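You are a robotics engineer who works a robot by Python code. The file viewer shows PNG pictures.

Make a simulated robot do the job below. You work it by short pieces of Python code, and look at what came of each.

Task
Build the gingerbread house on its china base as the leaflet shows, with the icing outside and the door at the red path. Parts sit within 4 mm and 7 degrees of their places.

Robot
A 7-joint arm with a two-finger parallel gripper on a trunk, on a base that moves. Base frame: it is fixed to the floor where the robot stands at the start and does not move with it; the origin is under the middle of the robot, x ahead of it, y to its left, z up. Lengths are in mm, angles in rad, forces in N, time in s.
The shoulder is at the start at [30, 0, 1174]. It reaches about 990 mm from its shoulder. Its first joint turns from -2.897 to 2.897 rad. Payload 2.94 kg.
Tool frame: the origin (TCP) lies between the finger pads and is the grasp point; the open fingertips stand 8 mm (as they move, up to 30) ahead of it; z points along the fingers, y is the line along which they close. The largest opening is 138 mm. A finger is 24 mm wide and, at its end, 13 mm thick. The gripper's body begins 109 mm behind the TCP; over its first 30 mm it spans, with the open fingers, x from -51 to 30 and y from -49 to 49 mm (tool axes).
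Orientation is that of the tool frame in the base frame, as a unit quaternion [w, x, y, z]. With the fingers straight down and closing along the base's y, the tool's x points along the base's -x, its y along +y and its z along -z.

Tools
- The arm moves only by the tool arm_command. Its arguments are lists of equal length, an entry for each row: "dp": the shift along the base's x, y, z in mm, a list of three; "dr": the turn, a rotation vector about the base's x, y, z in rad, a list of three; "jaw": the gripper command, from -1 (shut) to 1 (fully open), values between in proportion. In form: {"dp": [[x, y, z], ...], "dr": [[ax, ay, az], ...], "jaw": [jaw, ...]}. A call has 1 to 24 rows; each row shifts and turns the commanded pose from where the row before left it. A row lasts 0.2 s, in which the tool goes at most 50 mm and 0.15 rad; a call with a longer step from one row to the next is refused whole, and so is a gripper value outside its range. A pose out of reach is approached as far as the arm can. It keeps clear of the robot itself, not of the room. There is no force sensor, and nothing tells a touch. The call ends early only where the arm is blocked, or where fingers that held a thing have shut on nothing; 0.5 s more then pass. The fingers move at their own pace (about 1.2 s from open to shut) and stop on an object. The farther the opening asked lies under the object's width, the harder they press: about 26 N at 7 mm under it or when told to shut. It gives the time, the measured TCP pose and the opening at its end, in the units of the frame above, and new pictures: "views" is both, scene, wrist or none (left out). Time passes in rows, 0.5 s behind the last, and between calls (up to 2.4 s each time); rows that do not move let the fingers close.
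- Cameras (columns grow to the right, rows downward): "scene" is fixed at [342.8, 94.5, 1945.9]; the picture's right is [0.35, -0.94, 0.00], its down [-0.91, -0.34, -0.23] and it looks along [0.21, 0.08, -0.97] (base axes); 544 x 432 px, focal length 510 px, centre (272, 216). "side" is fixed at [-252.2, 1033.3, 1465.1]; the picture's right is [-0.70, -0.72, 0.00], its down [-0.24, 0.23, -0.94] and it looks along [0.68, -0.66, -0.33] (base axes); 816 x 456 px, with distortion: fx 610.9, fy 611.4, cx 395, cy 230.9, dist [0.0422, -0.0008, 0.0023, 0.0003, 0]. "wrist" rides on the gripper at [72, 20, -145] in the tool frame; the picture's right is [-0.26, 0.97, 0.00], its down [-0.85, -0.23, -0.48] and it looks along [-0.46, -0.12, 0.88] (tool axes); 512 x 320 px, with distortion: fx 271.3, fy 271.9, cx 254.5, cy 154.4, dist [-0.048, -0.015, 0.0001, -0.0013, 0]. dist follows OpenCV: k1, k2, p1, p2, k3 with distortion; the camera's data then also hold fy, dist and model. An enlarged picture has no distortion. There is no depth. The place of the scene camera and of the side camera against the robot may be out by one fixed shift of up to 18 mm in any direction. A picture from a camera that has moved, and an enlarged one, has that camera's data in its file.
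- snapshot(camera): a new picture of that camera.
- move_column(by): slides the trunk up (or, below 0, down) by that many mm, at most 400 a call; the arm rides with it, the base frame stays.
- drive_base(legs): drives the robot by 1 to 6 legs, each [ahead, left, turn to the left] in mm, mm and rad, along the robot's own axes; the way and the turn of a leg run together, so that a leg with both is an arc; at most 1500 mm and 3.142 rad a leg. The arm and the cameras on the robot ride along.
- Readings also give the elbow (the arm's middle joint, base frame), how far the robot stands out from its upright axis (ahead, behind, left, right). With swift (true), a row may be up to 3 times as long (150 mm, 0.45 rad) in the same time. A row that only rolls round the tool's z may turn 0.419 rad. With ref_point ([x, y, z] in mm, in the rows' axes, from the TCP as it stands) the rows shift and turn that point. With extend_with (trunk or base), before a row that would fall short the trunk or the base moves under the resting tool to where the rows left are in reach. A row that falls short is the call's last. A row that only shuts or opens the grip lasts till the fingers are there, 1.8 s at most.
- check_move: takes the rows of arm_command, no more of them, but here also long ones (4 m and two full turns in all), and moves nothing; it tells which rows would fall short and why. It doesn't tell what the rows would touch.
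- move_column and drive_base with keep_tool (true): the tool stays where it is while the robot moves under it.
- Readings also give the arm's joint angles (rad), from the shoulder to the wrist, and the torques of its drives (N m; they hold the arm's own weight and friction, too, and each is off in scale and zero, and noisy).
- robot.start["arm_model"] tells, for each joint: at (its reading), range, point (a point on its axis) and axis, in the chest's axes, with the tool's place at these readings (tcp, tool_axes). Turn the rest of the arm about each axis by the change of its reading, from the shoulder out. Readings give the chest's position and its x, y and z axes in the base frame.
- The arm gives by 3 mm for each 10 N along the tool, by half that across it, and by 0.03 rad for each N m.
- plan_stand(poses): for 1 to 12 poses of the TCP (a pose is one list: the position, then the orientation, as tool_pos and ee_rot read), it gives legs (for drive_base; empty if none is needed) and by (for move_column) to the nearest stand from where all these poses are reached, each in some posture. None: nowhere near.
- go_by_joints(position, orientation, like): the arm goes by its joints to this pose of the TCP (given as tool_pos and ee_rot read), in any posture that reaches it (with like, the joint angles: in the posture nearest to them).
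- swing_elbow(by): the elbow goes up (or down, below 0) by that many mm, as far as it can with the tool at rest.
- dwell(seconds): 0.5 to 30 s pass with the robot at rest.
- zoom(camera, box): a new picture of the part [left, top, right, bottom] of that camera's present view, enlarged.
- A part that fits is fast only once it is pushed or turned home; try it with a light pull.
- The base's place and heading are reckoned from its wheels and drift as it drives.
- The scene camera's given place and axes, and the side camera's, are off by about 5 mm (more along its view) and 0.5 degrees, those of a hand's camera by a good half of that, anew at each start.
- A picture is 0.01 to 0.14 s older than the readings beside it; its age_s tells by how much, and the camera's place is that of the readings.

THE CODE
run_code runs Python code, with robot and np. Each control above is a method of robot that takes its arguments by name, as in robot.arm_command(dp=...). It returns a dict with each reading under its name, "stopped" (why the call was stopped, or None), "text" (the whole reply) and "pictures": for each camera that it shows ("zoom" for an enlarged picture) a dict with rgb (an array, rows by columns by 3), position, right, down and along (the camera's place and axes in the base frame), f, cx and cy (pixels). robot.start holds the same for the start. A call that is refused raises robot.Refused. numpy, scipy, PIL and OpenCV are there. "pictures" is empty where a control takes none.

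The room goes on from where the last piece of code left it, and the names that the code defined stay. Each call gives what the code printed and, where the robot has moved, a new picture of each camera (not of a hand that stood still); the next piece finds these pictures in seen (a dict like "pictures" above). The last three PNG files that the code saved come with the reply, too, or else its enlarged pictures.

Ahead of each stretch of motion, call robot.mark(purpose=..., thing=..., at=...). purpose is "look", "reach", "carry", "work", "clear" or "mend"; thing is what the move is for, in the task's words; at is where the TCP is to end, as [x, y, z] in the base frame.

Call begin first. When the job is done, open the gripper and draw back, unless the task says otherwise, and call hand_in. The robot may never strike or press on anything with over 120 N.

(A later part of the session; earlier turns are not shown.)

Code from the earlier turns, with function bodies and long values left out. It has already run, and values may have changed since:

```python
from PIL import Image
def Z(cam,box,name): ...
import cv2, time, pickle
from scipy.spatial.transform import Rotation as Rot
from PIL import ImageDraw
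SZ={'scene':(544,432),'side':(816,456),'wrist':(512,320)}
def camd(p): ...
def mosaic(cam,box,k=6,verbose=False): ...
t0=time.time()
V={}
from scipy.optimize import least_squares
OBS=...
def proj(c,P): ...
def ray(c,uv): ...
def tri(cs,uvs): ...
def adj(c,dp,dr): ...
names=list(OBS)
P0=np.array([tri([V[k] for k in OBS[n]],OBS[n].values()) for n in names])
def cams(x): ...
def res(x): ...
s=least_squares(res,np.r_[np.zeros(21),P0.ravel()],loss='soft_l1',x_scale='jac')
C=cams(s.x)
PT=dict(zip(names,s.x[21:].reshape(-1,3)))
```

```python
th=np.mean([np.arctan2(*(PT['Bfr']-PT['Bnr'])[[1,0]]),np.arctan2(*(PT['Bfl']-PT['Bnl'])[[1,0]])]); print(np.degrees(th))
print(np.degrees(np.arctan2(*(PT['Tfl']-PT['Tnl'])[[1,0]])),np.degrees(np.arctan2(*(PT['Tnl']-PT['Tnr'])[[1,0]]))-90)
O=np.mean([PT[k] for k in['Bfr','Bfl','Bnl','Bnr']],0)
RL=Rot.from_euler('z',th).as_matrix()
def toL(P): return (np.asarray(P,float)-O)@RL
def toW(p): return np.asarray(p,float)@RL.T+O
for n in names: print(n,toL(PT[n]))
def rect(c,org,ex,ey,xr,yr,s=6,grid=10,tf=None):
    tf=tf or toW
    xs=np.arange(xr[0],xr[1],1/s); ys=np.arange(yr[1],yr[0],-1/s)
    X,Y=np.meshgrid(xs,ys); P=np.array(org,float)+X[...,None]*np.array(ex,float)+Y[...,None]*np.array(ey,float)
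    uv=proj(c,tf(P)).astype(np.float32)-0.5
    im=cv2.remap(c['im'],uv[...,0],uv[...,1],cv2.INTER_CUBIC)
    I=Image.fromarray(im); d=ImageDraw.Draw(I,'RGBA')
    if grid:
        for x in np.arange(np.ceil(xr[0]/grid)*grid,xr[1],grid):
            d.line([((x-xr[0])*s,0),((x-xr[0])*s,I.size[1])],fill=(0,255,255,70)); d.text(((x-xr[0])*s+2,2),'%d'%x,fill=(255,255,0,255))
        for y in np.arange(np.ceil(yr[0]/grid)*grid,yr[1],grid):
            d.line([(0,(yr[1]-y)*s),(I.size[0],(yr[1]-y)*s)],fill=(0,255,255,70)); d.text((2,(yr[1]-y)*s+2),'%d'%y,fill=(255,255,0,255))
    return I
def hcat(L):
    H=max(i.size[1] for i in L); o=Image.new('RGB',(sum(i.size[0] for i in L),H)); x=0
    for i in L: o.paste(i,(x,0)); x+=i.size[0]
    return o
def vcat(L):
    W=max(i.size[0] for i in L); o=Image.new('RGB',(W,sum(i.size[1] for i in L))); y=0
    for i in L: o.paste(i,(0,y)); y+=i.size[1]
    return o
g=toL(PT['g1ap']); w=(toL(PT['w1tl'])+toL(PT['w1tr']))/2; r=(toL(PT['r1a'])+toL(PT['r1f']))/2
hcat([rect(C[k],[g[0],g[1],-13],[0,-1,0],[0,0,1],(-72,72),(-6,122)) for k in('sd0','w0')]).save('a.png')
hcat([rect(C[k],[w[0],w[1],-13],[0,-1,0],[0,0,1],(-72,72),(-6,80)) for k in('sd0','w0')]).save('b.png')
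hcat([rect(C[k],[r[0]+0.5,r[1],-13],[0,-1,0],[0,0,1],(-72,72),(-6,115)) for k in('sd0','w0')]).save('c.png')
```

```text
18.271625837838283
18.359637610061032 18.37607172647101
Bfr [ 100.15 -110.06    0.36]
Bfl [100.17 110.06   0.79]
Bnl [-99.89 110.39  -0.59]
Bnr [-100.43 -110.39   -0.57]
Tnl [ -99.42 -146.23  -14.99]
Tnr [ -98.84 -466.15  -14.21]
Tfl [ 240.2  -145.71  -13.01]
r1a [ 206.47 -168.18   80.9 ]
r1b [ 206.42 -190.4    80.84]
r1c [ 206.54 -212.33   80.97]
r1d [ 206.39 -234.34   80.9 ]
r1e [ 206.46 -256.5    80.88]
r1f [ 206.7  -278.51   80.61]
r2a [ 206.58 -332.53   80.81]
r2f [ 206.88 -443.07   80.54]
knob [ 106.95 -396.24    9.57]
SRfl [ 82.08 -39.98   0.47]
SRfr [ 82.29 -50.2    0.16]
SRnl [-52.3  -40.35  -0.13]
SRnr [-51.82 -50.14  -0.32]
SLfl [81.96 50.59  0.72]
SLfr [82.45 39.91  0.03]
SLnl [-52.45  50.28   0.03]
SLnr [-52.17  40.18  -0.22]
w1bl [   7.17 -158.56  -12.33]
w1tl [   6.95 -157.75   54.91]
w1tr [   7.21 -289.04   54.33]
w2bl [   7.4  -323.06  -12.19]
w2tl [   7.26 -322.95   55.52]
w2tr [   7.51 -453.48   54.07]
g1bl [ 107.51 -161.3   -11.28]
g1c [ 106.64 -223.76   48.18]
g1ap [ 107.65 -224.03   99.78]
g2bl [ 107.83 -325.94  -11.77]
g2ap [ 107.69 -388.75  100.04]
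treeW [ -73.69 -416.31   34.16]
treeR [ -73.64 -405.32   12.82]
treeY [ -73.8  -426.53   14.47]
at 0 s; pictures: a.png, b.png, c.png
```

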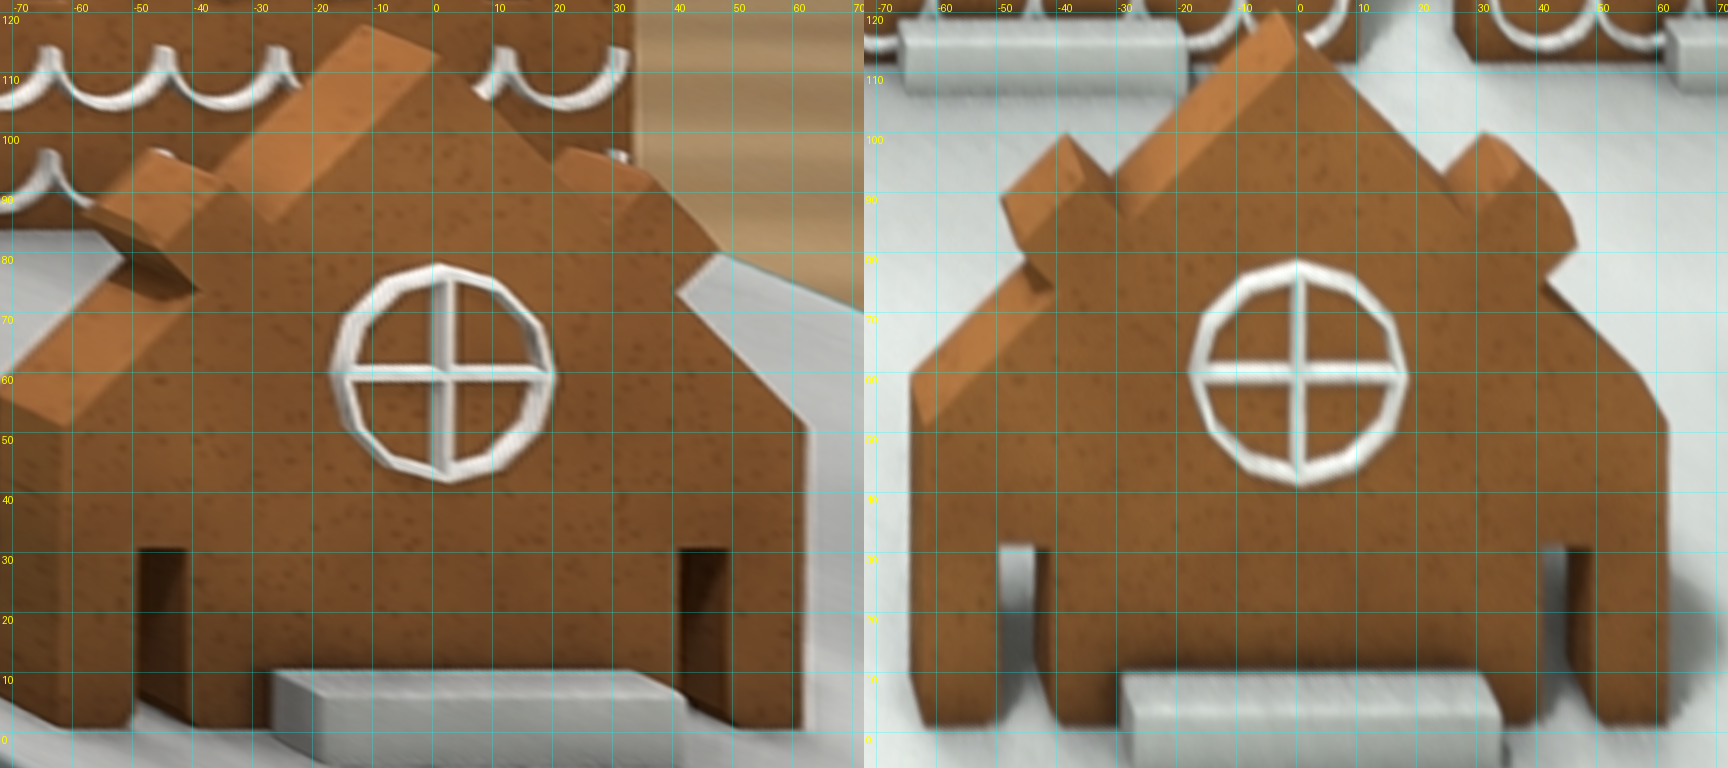

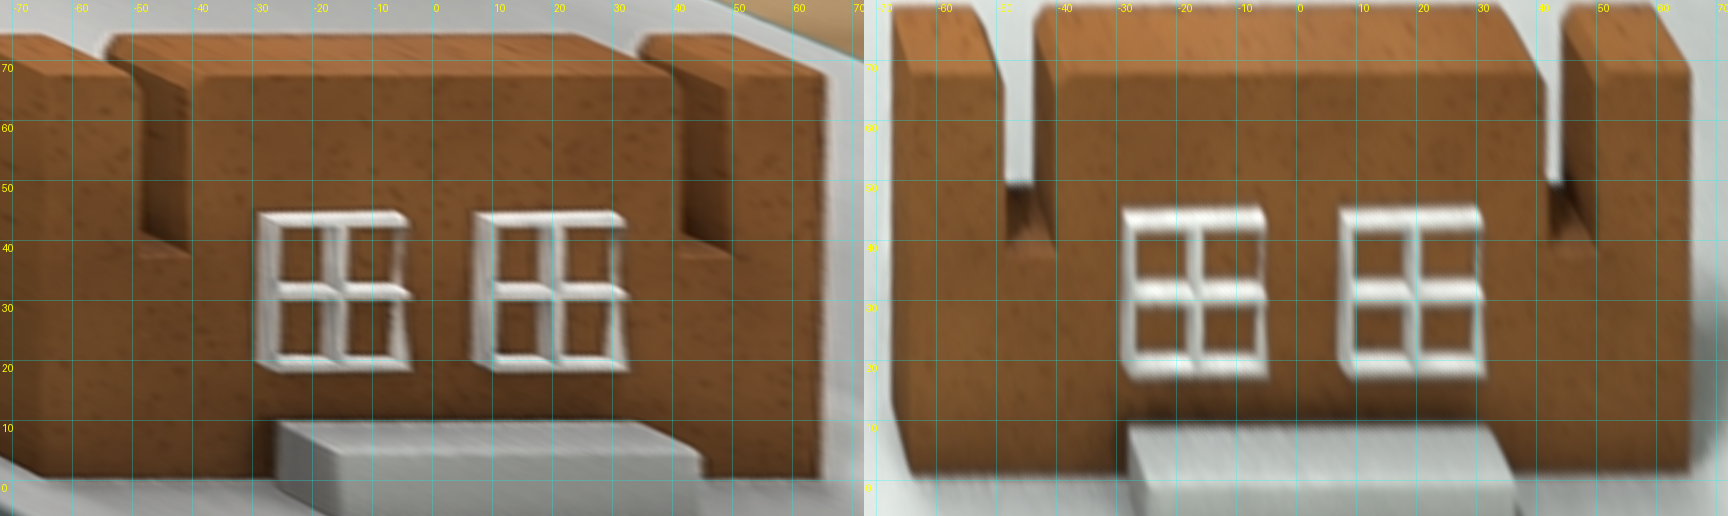

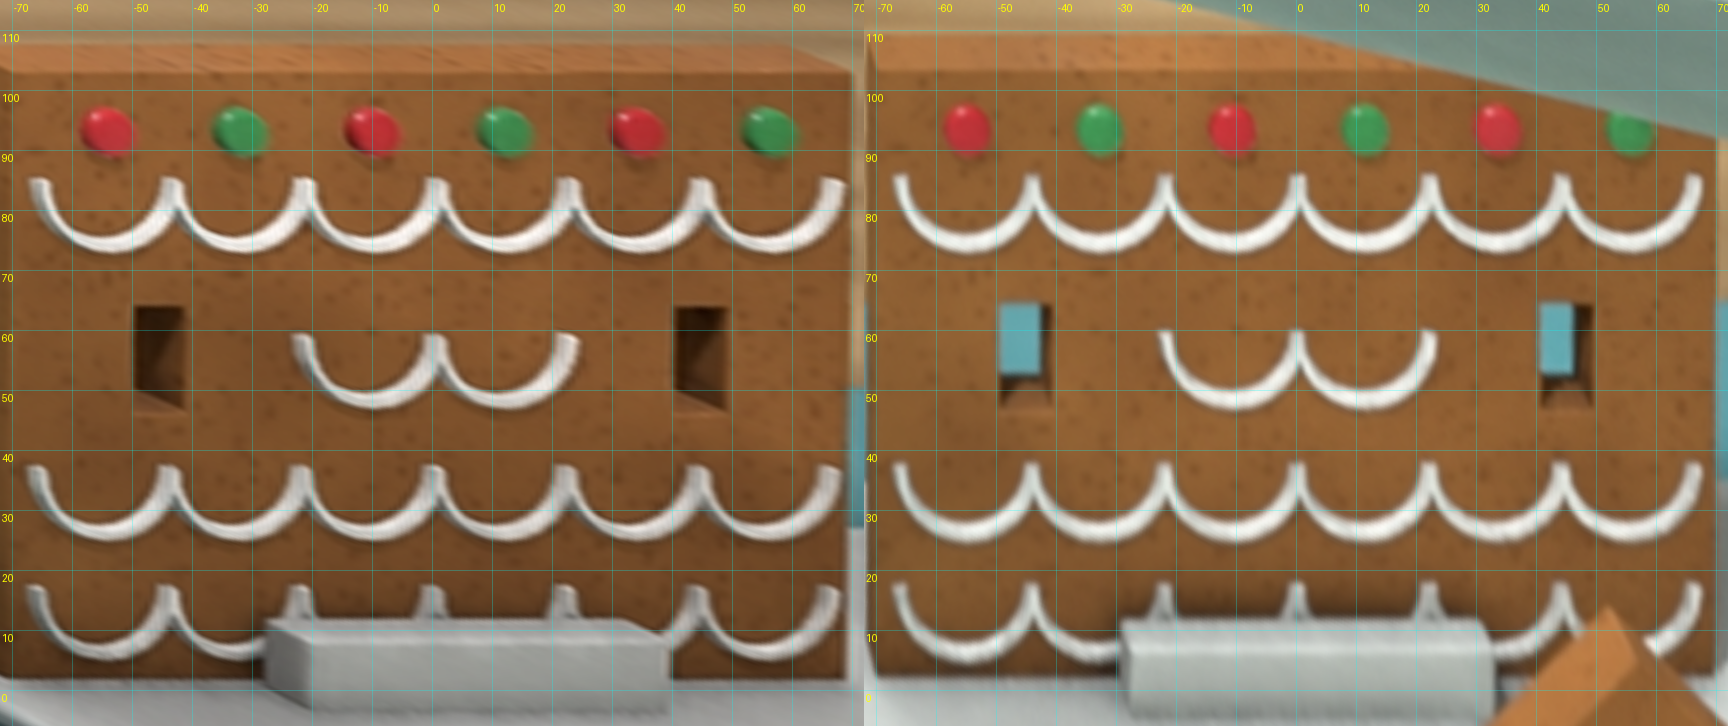

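```python
a=hcat([rect(C[k],[-72.7,-416,-14],[0,-1,0],[0,0,1],(-40,40),(-6,100),s=8) for k in('sd0','sc0')]); a.save('a.png')
hcat([rect(C[k],[0,0,0],[0,-1,0],[1,0,0],(20,115),(-105,-20),s=9) for k in('sd0','w0')]).save('b.png')
V['sdg']=mosaic('side',[440,30,576,180])
Image.fromarray(V['sdg']['im']).save('c.png')
```

```text
at 0 s; pictures: a.png, b.png, c.png
```

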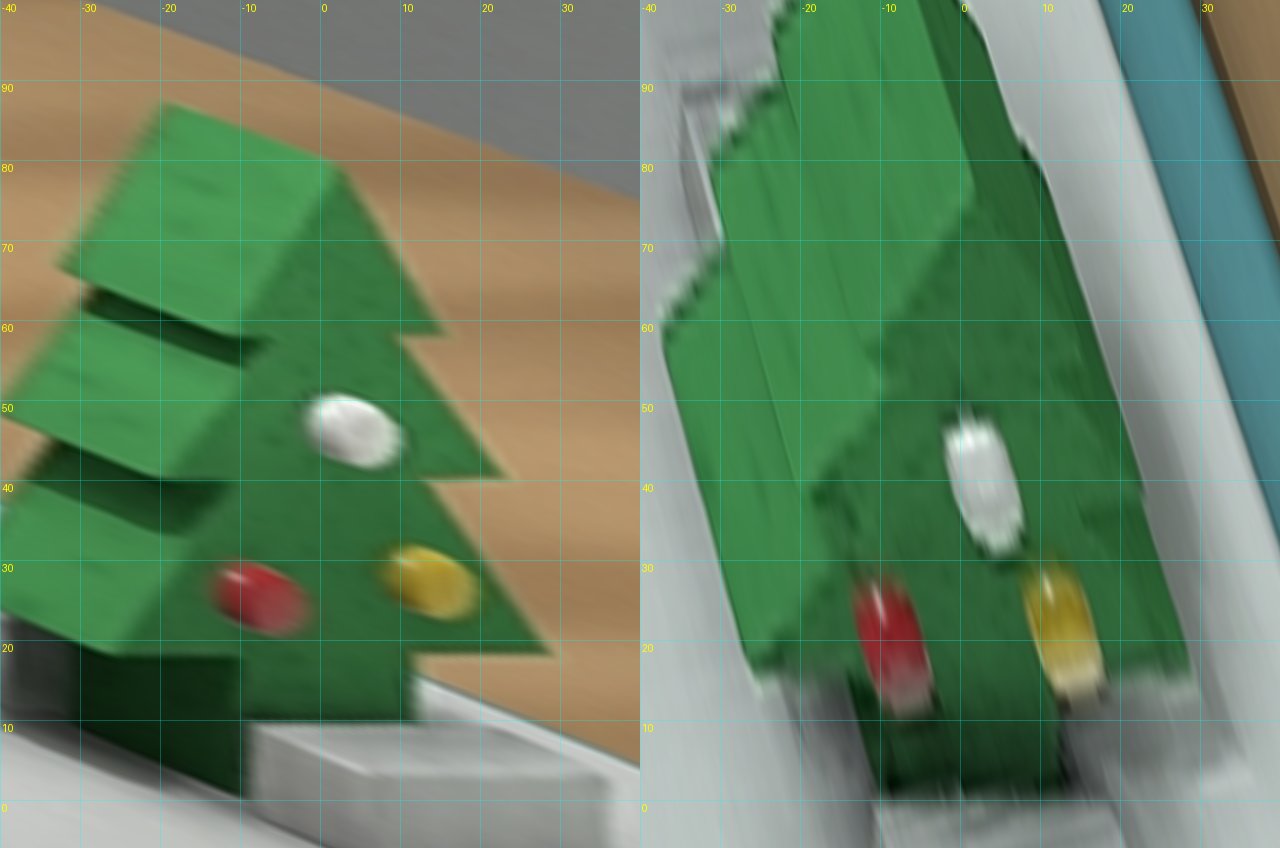

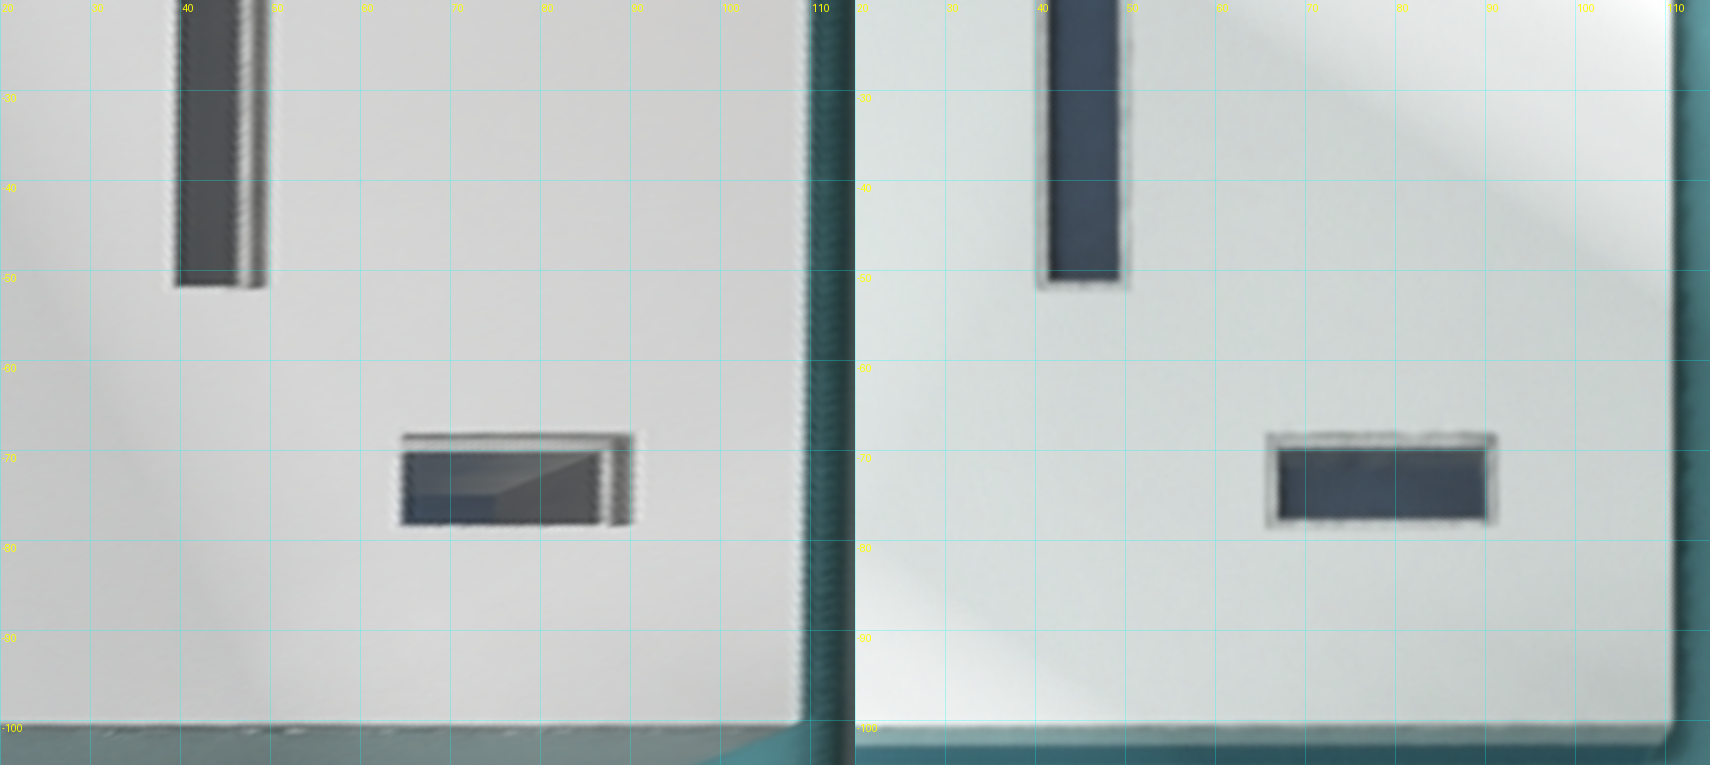

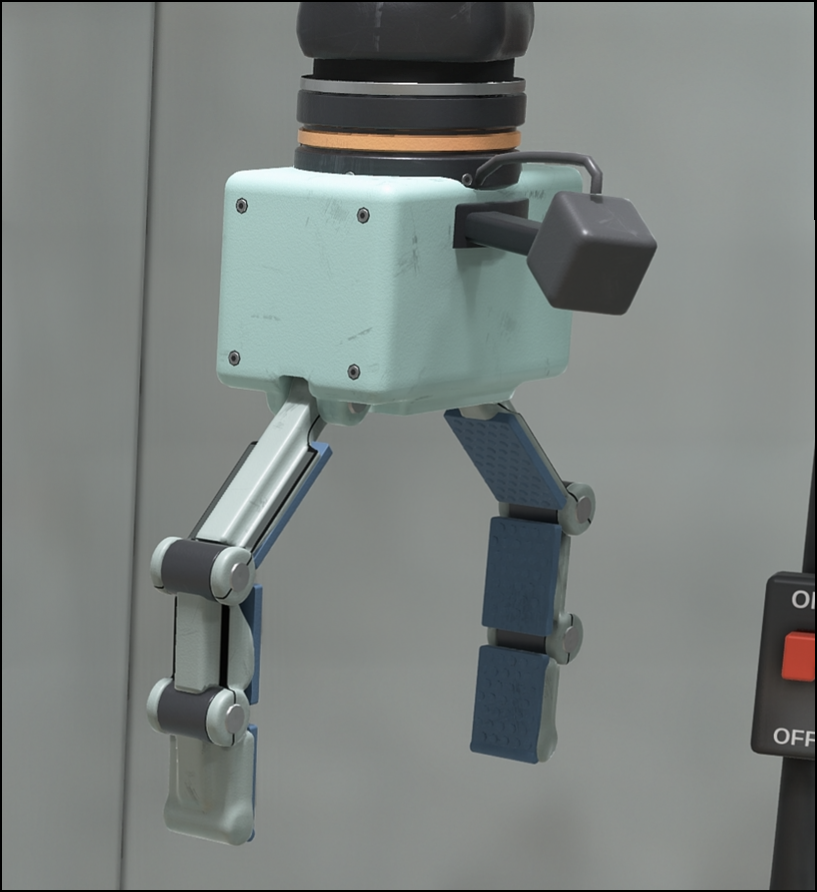

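```python
from scipy import ndimage as ndi
def Tm(R=None,p=(0,0,0)):
    T=np.eye(4); 
    if R is not None: T[:3,:3]=R
    T[:3,3]=p; return T
def rv(v): return Rot.from_rotvec(v).as_matrix()
def Rz(d): return rv([0,0,np.radians(d)])
def Ry(d): return rv([0,np.radians(d),0])
def Rx(d): return rv([np.radians(d),0,0])
def ap(T,P): return np.asarray(P,float)@T[:3,:3].T+T[:3,3]
inv=np.linalg.inv
def camT(c,T):
    d=dict(c); d['pos']=ap(T,c['pos']); d['R']=c['R']@T[:3,:3].T; return d
def sym(h): return h+[(-y,z) for y,z in h[::-1] if abs(y)>1e-9]
def rc(y0,y1,z0,z1): return [(y0,z0),(y1,z0),(y1,z1),(y0,z1)]
D=dict(t=7.0,wW=65.,wH=67.,sl=4.1,sp=45.,gW=62.,gA=112.,gE=50.,ts=48.,tw=8.,th=10.,rW=70.,rH=101.,hz=53.5,hh=8.7,hw=4.2,bx=100.,by=110.,su=15.,sL=67.,sW=5.2,tu=-73.,tv=-78.,trW=11.,trH=80.)
def shapes(D):
    t=D['t']; sp=D['sp']; sl=D['sl']; q=np.sqrt(.5); S={}
    S['wall']=dict(x=(-t/2,t/2),loops=[sym([(D['wW'],0),(D['wW'],D['wH']),(sp+sl+1.3,D['wH']),(sp+sl,D['wH']-1.8),(sp+sl,37),(sp-sl,37),(sp-sl,D['wH']-1.8),(sp-sl-1.3,D['wH'])])])
    def sd(s,h): 
        e=np.array([D['gW'],D['gE']-D['gA']]); e/=np.linalg.norm(e); n=np.array([-e[1],e[0]]); return tuple(np.array([0,D['gA']])+s*e+h*n)
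    S['gable']=dict(x=(-t/2,t/2),loops=[sym([(sp-sl-1.3,0),(sp-sl,1.8),(sp-sl,30),(sp+sl,30),(sp+sl,1.8),(sp+sl+1.3,0),(D['gW'],0),(D['gW'],D['gE']),sd(D['ts']+D['tw'],0),sd(D['ts']+D['tw'],D['th']),sd(D['ts']-D['tw'],D['th']),sd(D['ts']-D['tw'],0),(0,D['gA'])])])
    S['roof']=dict(x=(-t/2,t/2),loops=[rc(-D['rW'],D['rW'],0,D['rH'])]+[rc(s*sp-D['hw'],s*sp+D['hw'],D['hz']-D['hh'],D['hz']+D['hh']) for s in(-1,1)])
    S['tree']=dict(x=(-t/2,t/2),loops=[sym([(D['trW'],0),(D['trW'],19),(28,19),(12,41),(22,41),(7,59),(14,59),(0,D['trH'])])])
    # base: local x = up, local y = v, local z = -u
    S['base']=dict(x=(-16,0),top_only=True,loops=[rc(-D['by'],D['by'],-D['bx'],D['bx'])]+[rc(s*sp-D['sW'],s*sp+D['sW'],-D['su']-D['sL'],-D['su']+D['sL']) for s in(-1,1)]+[rc(D['tv']-12.7,D['tv']+12.7,-D['tu']-D['sW'],-D['tu']+D['sW'])])
    S['tray']=dict(x=(-3,0),top_only=True,loops=[rc(-160,160,-170,170)])
    return S
def samples(sh,counts=None,step=2.5,loops=None):
    P=[];Dr=[];cs=[];i=0
    for li,L in enumerate(sh['loops']):
        if loops is not None and li not in loops: continue
        L=np.array(L,float); E=[]
        for a,b in zip(L,np.roll(L,-1,0)):
            for x in (sh['x'][1:] if sh.get('top_only') else sh['x']): E.append((np.r_[x,a],np.r_[x,b]))
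            if not sh.get('top_only'): E.append((np.r_[sh['x'][0],a],np.r_[sh['x'][1],a]))
        for a,b in E:
            l=np.linalg.norm(b-a); n=counts[i] if counts else (int(l/step) if l>4 else 0); cs.append(n); i+=1
            for k in range(n): P.append(a+(b-a)*(k+1)/(n+1)); Dr.append((b-a)/l)
    return np.array(P),np.array(Dr),cs
def sdf(sh):
    if 'sdf' not in sh:
        L=np.array(sh['loops'][0]); lo=L.min(0)-3; hi=L.max(0)+3; s=8
        m=np.zeros(((hi-lo)*s).astype(int)[::-1],np.uint8)
        for i,L in enumerate(sh['loops']): cv2.fillPoly(m,[np.round((np.array(L)-lo)*s*16).astype(np.int32)],1 if i==0 else 0,shift=4)
        sh['sdf']=(ndi.distance_transform_edt(m)/s,lo,s)
    return sh['sdf']
def occl(sh,T,P,cpos,n=80):
    Ti=inv(T); p=ap(Ti,P); c=ap(Ti,cpos); d=c-p; L=np.linalg.norm(d,axis=1); d/=L[:,None]
    dx=np.where(abs(d[:,0])<1e-6,1e-6,d[:,0]); ta=(sh['x'][0]+.05-p[:,0])/dx; tb=(sh['x'][1]-.05-p[:,0])/dx
    t0=np.maximum(np.minimum(ta,tb),0); t1=np.minimum(np.maximum(ta,tb),np.minimum(L,t0+400)); ok=t1>t0
    tt=t0[:,None]+(t1-t0)[:,None]*np.linspace(0,1,n); q=p[:,None,1:]+tt[...,None]*d[:,None,1:]
    m,lo,s=sdf(sh); ij=np.round((q-lo)*s).astype(int); ins=(ij[...,0]>=0)&(ij[...,1]>=0)&(ij[...,0]<m.shape[1])&(ij[...,1]<m.shape[0])
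    v=np.where(ins,m[ij[...,1].clip(0,m.shape[0]-1),ij[...,0].clip(0,m.shape[1]-1)],0)
    return ok&(v.max(1)>0.3)
def visible(c,P,solids):
    uv=proj(c,P); H,W=c['im'].shape[:2]; q=(P-c['pos'])@c['R'][2]
    v=(q>10)&(uv[:,0]>12)&(uv[:,1]>12)&(uv[:,0]<W-12)&(uv[:,1]<H-12)
    for sh,T in solids:
        if v.any(): idx=np.where(v)[0]; v[idx]&=~occl(sh,T,P[idx],c['pos'])
    if c.get('mask') is not None:
        idx=np.where(v)[0]; v[idx]&=c['mask'][uv[idx,1].astype(int),uv[idx,0].astype(int)]==0
    return v
def setmask(c,polys):
    m=np.zeros(c['im'].shape[:2],np.uint8)
    for p in polys: cv2.fillPoly(m,[np.array(p,np.int32)],1)
    c['mask']=m
def findedges(c,P,Dr,rng=5,thr=3.0):
    uv=proj(c,P); tg=proj(c,P+Dr*0.5)-uv; tg/=np.maximum(np.linalg.norm(tg,axis=1),1e-9)[:,None]; n=np.stack([-tg[:,1],tg[:,0]],1)
    o=np.arange(-rng-3,rng+3.01,0.5); al=np.arange(-3,3.1,1.5)
    g=(uv[:,None,None]+o[None,:,None,None]*n[:,None,None]+al[None,None,:,None]*tg[:,None,None]-0.5).astype(np.float32)
    pr=cv2.remap(c['im'],g[...,0].reshape(len(P),-1),g[...,1].reshape(len(P),-1),cv2.INTER_LINEAR).astype(float).reshape(len(P),len(o),len(al),3).mean(2)
    pr=pr@np.array([[.3,.59,.11],[.25,-.21,-.04],[-.08,-.17,.25]]).T
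    gr=np.linalg.norm(ndi.gaussian_filter1d(pr,1.6,axis=1,order=1),axis=2)*2
    pk=(gr[:,1:-1]>=gr[:,:-2])&(gr[:,1:-1]>gr[:,2:])&(abs(o[1:-1])<=rng)&(gr[:,1:-1]>thr)&(gr[:,1:-1]>0.3*ndi.maximum_filter1d(gr,15,axis=1)[:,1:-1])
    sc=np.where(pk,np.sqrt(gr[:,1:-1])*np.exp(-.5*(o[1:-1]/(rng*.7))**2),0); k=sc.argmax(1)+1; i=np.arange(len(P)); ok=sc.max(1)>0
    a,b,cc=gr[i,k-1],gr[i,k],gr[i,k+1]; off=o[k]+0.5*0.5*(a-cc)/np.where(ok,a-2*b+cc-1e-9,-1)
    return ok,uv+off[:,None]*n,n,np.clip(b/10,.4,1)
def overlay(c,items,solids,box=None,s=1,col=(255,0,255)):
    I=Image.fromarray(c['im']); box=box or (0,0)+I.size; box=tuple(int(b) for b in box); I=I.crop(box); I=I.resize((int(I.size[0]*s),int(I.size[1]*s)),Image.BICUBIC); d=ImageDraw.Draw(I)
    for sh,T in items:
        P=ap(T,samples(sh,step=1.2)[0]); P=P[visible(c,P,solids)]
        for u in (proj(c,P)-box[:2])*s: d.rectangle([u[0]-.6,u[1]-.6,u[0]+.4,u[1]+.4],fill=col)
    return I
TWL=Tm(RL,O)
CL={k:camT(C[k],inv(TWL)) for k in C}
setmask(CL['sc0'],[[(90,1140),(95,920),(190,900),(215,790),(660,770),(700,930),(790,940),(790,1140)]])
setmask(CL['w0'],[[(1075,370),(1200,345),(1360,420),(1360,830),(1085,570)],[(0,630),(50,635),(125,790),(20,950),(0,950)],[(0,1331),(150,1305),(970,1165),(1360,1140),(1360,1331)]])
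RB=np.array([[0,0,-1],[0,1,0],[1,0,0]],float)
KIND=dict(base='base',w1='wall',w2='wall',g1='gable',g2='gable',r1='roof',r2='roof',tree='tree')
PO=dict(base=Tm(RB),w1=Tm(p=(10.7,-223.5,-12.5)),w2=Tm(p=(10.9,-388.2,-12.5)),g1=Tm(p=(111.1,-224,-12.3)),g2=Tm(p=(111.2,-388.6,-12.3)),r1=Tm(p=(210.9,-223.3,-11.8)),r2=Tm(p=(211,-387.8,-11.8)),tree=Tm(p=(-69.4,-416.8,-13.5)))
SH=shapes(D)
def solids(PO_=None): return [(SH[KIND[n]],T) for n,T in (PO_ or PO).items()]
def dT(T,x,c=None):
    c=T[:3,3] if c is None else c
    R=rv(x[3:6]); return Tm(R,c-R@c+x[:3])@T
CN={k:samples(SH[k],loops=[0] if k=='base' else None)[2] for k in SH}
def smp(S,k): return samples(S[k],CN[k],loops=[0] if k=='base' else None)[:2]
DK=['t','wW','wH','sl','sp','gW','gA','gE','ts','tw','th','rW','rH','hz','hh','hw','trW','trH']
parts=[n for n in PO if n!='base']; cn=list(CL)
for it,rng in enumerate([6,4,3,2.5]):
    SH=shapes(D); M=[]
    for k in cn:
        for n in PO:
            P,Dr=smp(SH,KIND[n]); Pw=ap(PO[n],P); idx=np.where(visible(CL[k],Pw,solids()))[0]
            if len(idx)==0: continue
            ok,uv,nn,w=findedges(CL[k],Pw[idx],Dr[idx]@PO[n][:3,:3].T,rng); M.append((k,n,idx[ok],uv[ok],nn[ok],w[ok]))
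    def unpack(x):
        Cs={k:adj(CL[k],x[6*i:6*i+3],x[6*i+3:6*i+6]/500) for i,k in enumerate(cn)}; o=6*len(cn)
        zz=PO['w1'][2,3]+x[o]; o+=1
        Ps=dict(base=PO['base'])
        for i,n in enumerate(parts):
            e=x[o+4*i:o+4*i+4]; Ps[n]=dT(PO[n],np.r_[e[0],e[1],0,0,e[2]/100,e[3]/100]); Ps[n][2,3]=zz
        o+=4*len(parts); Dn=dict(D)
        for i,k in enumerate(DK): Dn[k]=D[k]+x[o+i]
        return Cs,Ps,Dn
    cache={}
    def rs(x):
        Cs,Ps,Dn=unpack(x); key=tuple(Dn.values())
        if key not in cache: S=shapes(Dn); cache[key]={k:smp(S,k)[0] for k in set(KIND.values())}
        SP=cache[key]
        return np.concatenate([((proj(Cs[k],ap(Ps[n],SP[KIND[n]][idx]))-uv)*nn).sum(1)*w for k,n,idx,uv,nn,w in M]+[x*0.02])
    s=least_squares(rs,np.zeros(6*len(cn)+1+4*len(parts)+len(DK)),loss='cauchy',f_scale=rng/5,max_nfev=15)
    CL,PO,D=unpack(s.x); print(it,len(s.fun),np.median(abs(s.fun)))
SH=shapes(D)
print({k:round(float(D[k]),2) for k in DK})
def pp(T): return '%s %s'%(T[:3,3].round(2),np.degrees(Rot.from_matrix(T[:3,:3]).as_rotvec()).round(2))
for n in parts: print(n,pp(PO[n]))
for k,f in zip(cn,'abc'): overlay(CL[k],solids(),solids()).save(f+'.png')
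```

```text
0 6430 0.19782601776701852
1 6264 0.16747469931040582
2 6173 0.15344766965285347
3 6134 0.1489747896754905
{'t': 6.76, 'wW': 64.83, 'wH': 67.59, 'sl': 4.22, 'sp': 45.04, 'gW': 61.88, 'gA': 112.66, 'gE': 50.59, 'ts': 47.87, 'tw': 8.09, 'th': 10.41, 'rW': 69.93, 'rH': 101.41, 'hz': 53.55, 'hh': 8.78, 'hw': 4.41, 'trW': 10.49, 'trH': 79.83}
w1 [  10.05 -223.05  -12.78] [-0.    0.02  0.02]
w2 [  10.08 -387.16  -12.78] [-0.    0.02  0.02]
g1 [ 110.14 -223.06  -12.78] [ 0.   -0.08  0.05]
g2 [ 110.18 -387.17  -12.78] [ 0.   -0.06  0.05]
r1 [ 210.08 -223.02  -12.78] [-0.    0.05  0.02]
r2 [ 210.12 -387.15  -12.78] [-0.    0.03  0.02]
tree [ -70.25 -414.7   -12.78] [-0.    0.14  0.23]
at 0 s; pictures: a.png, b.png, c.png
```

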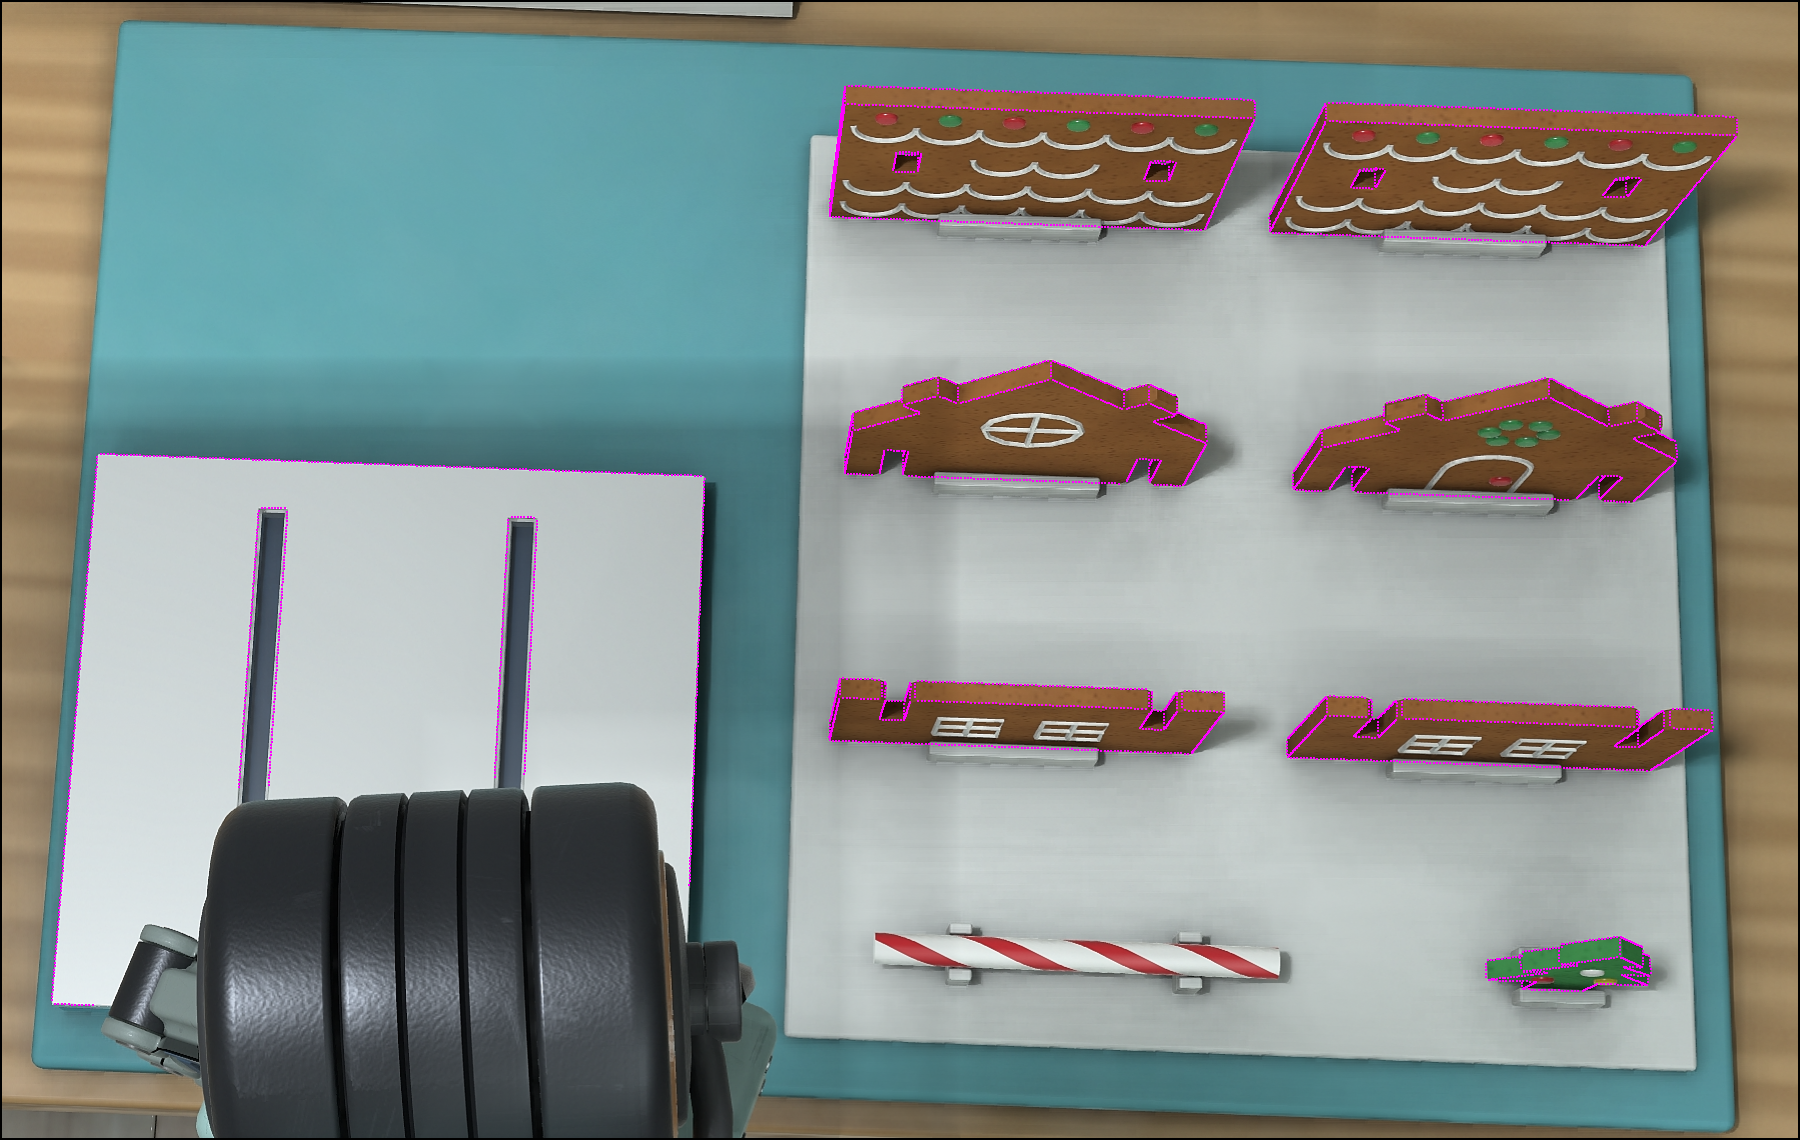

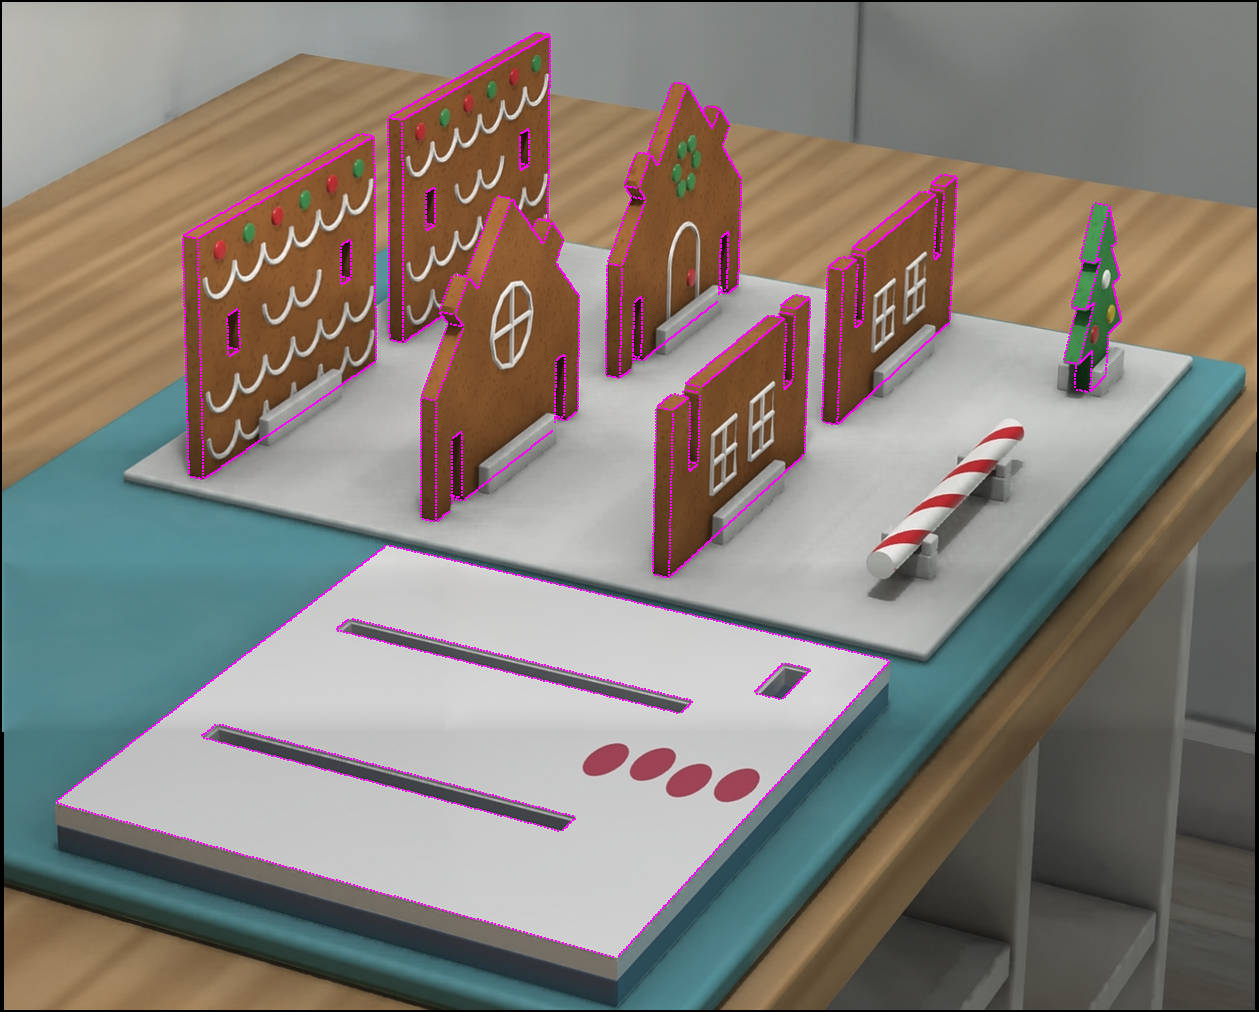

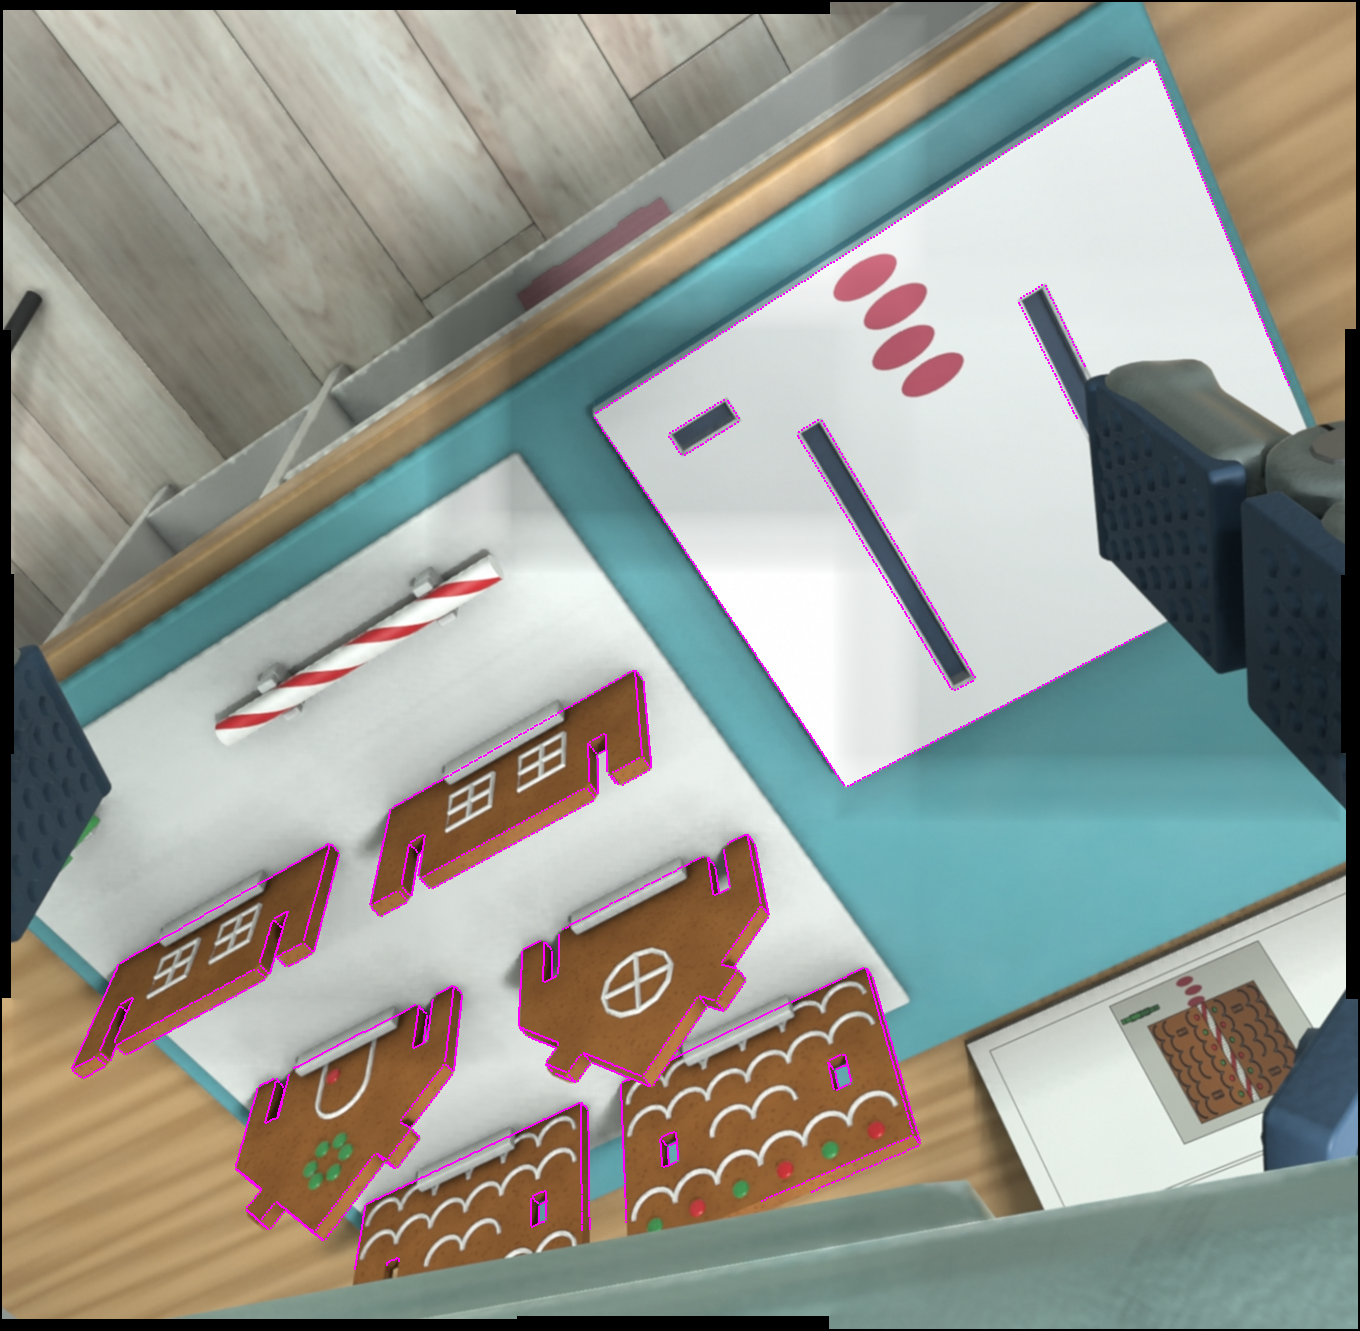

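```python
# level L->W transform from the three camera priors
def camTm(c): return Tm(c['R'].T,c['pos'])
def rs(x):
    T=Tm(Rz(x[3]),x[:3]); r=[]
    for k,sp_,sr,sh in(('sc0',4,.006,1),('sd0',4,.006,1),('w0',2,.0035,0)):
        A=T@camTm(CL[k]); B=camTm(V[k]); r+=list((A[:3,3]-B[:3,3]-sh*x[4:7])/sp_)+list(Rot.from_matrix(A[:3,:3]@B[:3,:3].T).as_rotvec()/sr)
    return np.r_[r,x[4:7]/9]
s=least_squares(rs,np.r_[O,np.degrees(th),0,0,0]); print(s.x,s.fun)
TWL=Tm(Rz(s.x[3]),s.x[:3])
toW=lambda p: ap(TWL,p); toL=lambda p: ap(inv(TWL),p)
def fixed(c):
    b=CL['sc0' if c['cam']=='scene' else 'sd0']; d=dict(c); d['pos']=b['pos']; d['R']=b['R']; return d
def onplane(c,uv,ax,val):
    d=ray(c,uv); return c['pos']+d*(val-c['pos'][ax])/d[ax]
print('candy L',tri([CL['sc0'],CL['sd0'],CL['w0']],[(875,948),(880,565),(495,565)]),'R',tri([CL['sc0'],CL['w0']],[(1279,964),(221,732)]))
print('candy dia',np.linalg.norm(onplane(CL['sc0'],(1080,940),2,5)-onplane(CL['sc0'],(1079,972),2,5)))
full={k:fixed(dict(camd(robot.start['pictures'][k]),cam=k,im=robot.start['pictures'][k]['rgb'])) for k in('scene','side')}
print('table corner',tri([full['scene'],full['side']],[(59,279),(350,462)]),[onplane(full['scene'],uv,2,-24) for uv in[(59,279),(540,296)]])
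print('leaflet',tri([full['scene'],full['side']],[(292,102),(314,275)]),tri([full['scene'],full['side']],[(110,97),(181,359)]),onplane(full['side'],(258,163),1,-140))
print('robot',toL([0,0,0]),'cams',CL['sc0']['pos'],CL['sd0']['pos'])
Z('side',[560,250,816,456],'a'); Z('scene',[150,270,400,432],'b')
cg=fixed(V['sdg'])
wf=robot.zoom(camera='wrist',box=[0,0,512,320])['pictures']['zoom']; print({a:b for a,b in wf.items() if a!='rgb'})
V['w0f']=mosaic('wrist',[30,80,510,320],k=3); Image.fromarray(V['w0f']['im']).save('c.png')
```

```text
[537.14 267.5  886.16  18.34  10.67  -4.48  -0.97] [ 0.25  0.15  0.42 -0.14  0.29 -0.19  0.28 -0.37 -0.47  0.24  1.19  0.09 -0.26  0.11  0.02 -0.46  1.41  0.07  1.19 -0.5  -0.11]
candy L [ -70.25 -175.21    2.39] R [ -70.47 -316.33    0.85]
candy dia 11.202365455602528
table corner [-120.15  356.39  -40.87] [array([-130.63,  345.02,  -24.  ]), array([-127.79, -671.2 ,  -24.  ])]
leaflet [ 294.52 -136.77  -23.92] [294.08 285.09 -26.62] [ 444.35 -140.    233.42]
robot [-594.02  -84.93 -886.16] cams [-229.06 -110.44 1060.45] [-499.01  965.87  576.1 ]
a (453, 816, 3) {'position': array([-252.2, 1033.3, 1465.1]), 'right': array([-0.7 , -0.72,  0.  ]), 'down': array([-0.24,  0.23, -0.94]), 'along': array([ 0.68, -0.66, -0.33]), 'f': 1354.0, 'cx': -108.2, 'cy': -40.2, 'age_s': 0.023}
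b (432, 544, 3) {'position': array([ 342.8,   94.5, 1945.9]), 'right': array([ 0.35, -0.94,  0.  ]), 'down': array([-0.91, -0.34, -0.23]), 'along': array([ 0.21,  0.08, -0.97]), 'f': 1110.8, 'cx': 265.5, 'cy': -38.0, 'age_s': 0.037}
{'position': array([ 326.3,  165.3, 1359.7]), 'right': array([0.26, 0.96, 0.  ]), 'down': array([ 0.85, -0.23,  0.48]), 'along': array([ 0.46, -0.12, -0.88]), 'f': 239.4, 'cx': 251.8, 'cy': 153.5, 'age_s': 0.045}
at 0 s; pictures: a.png, b.png, c.png
```

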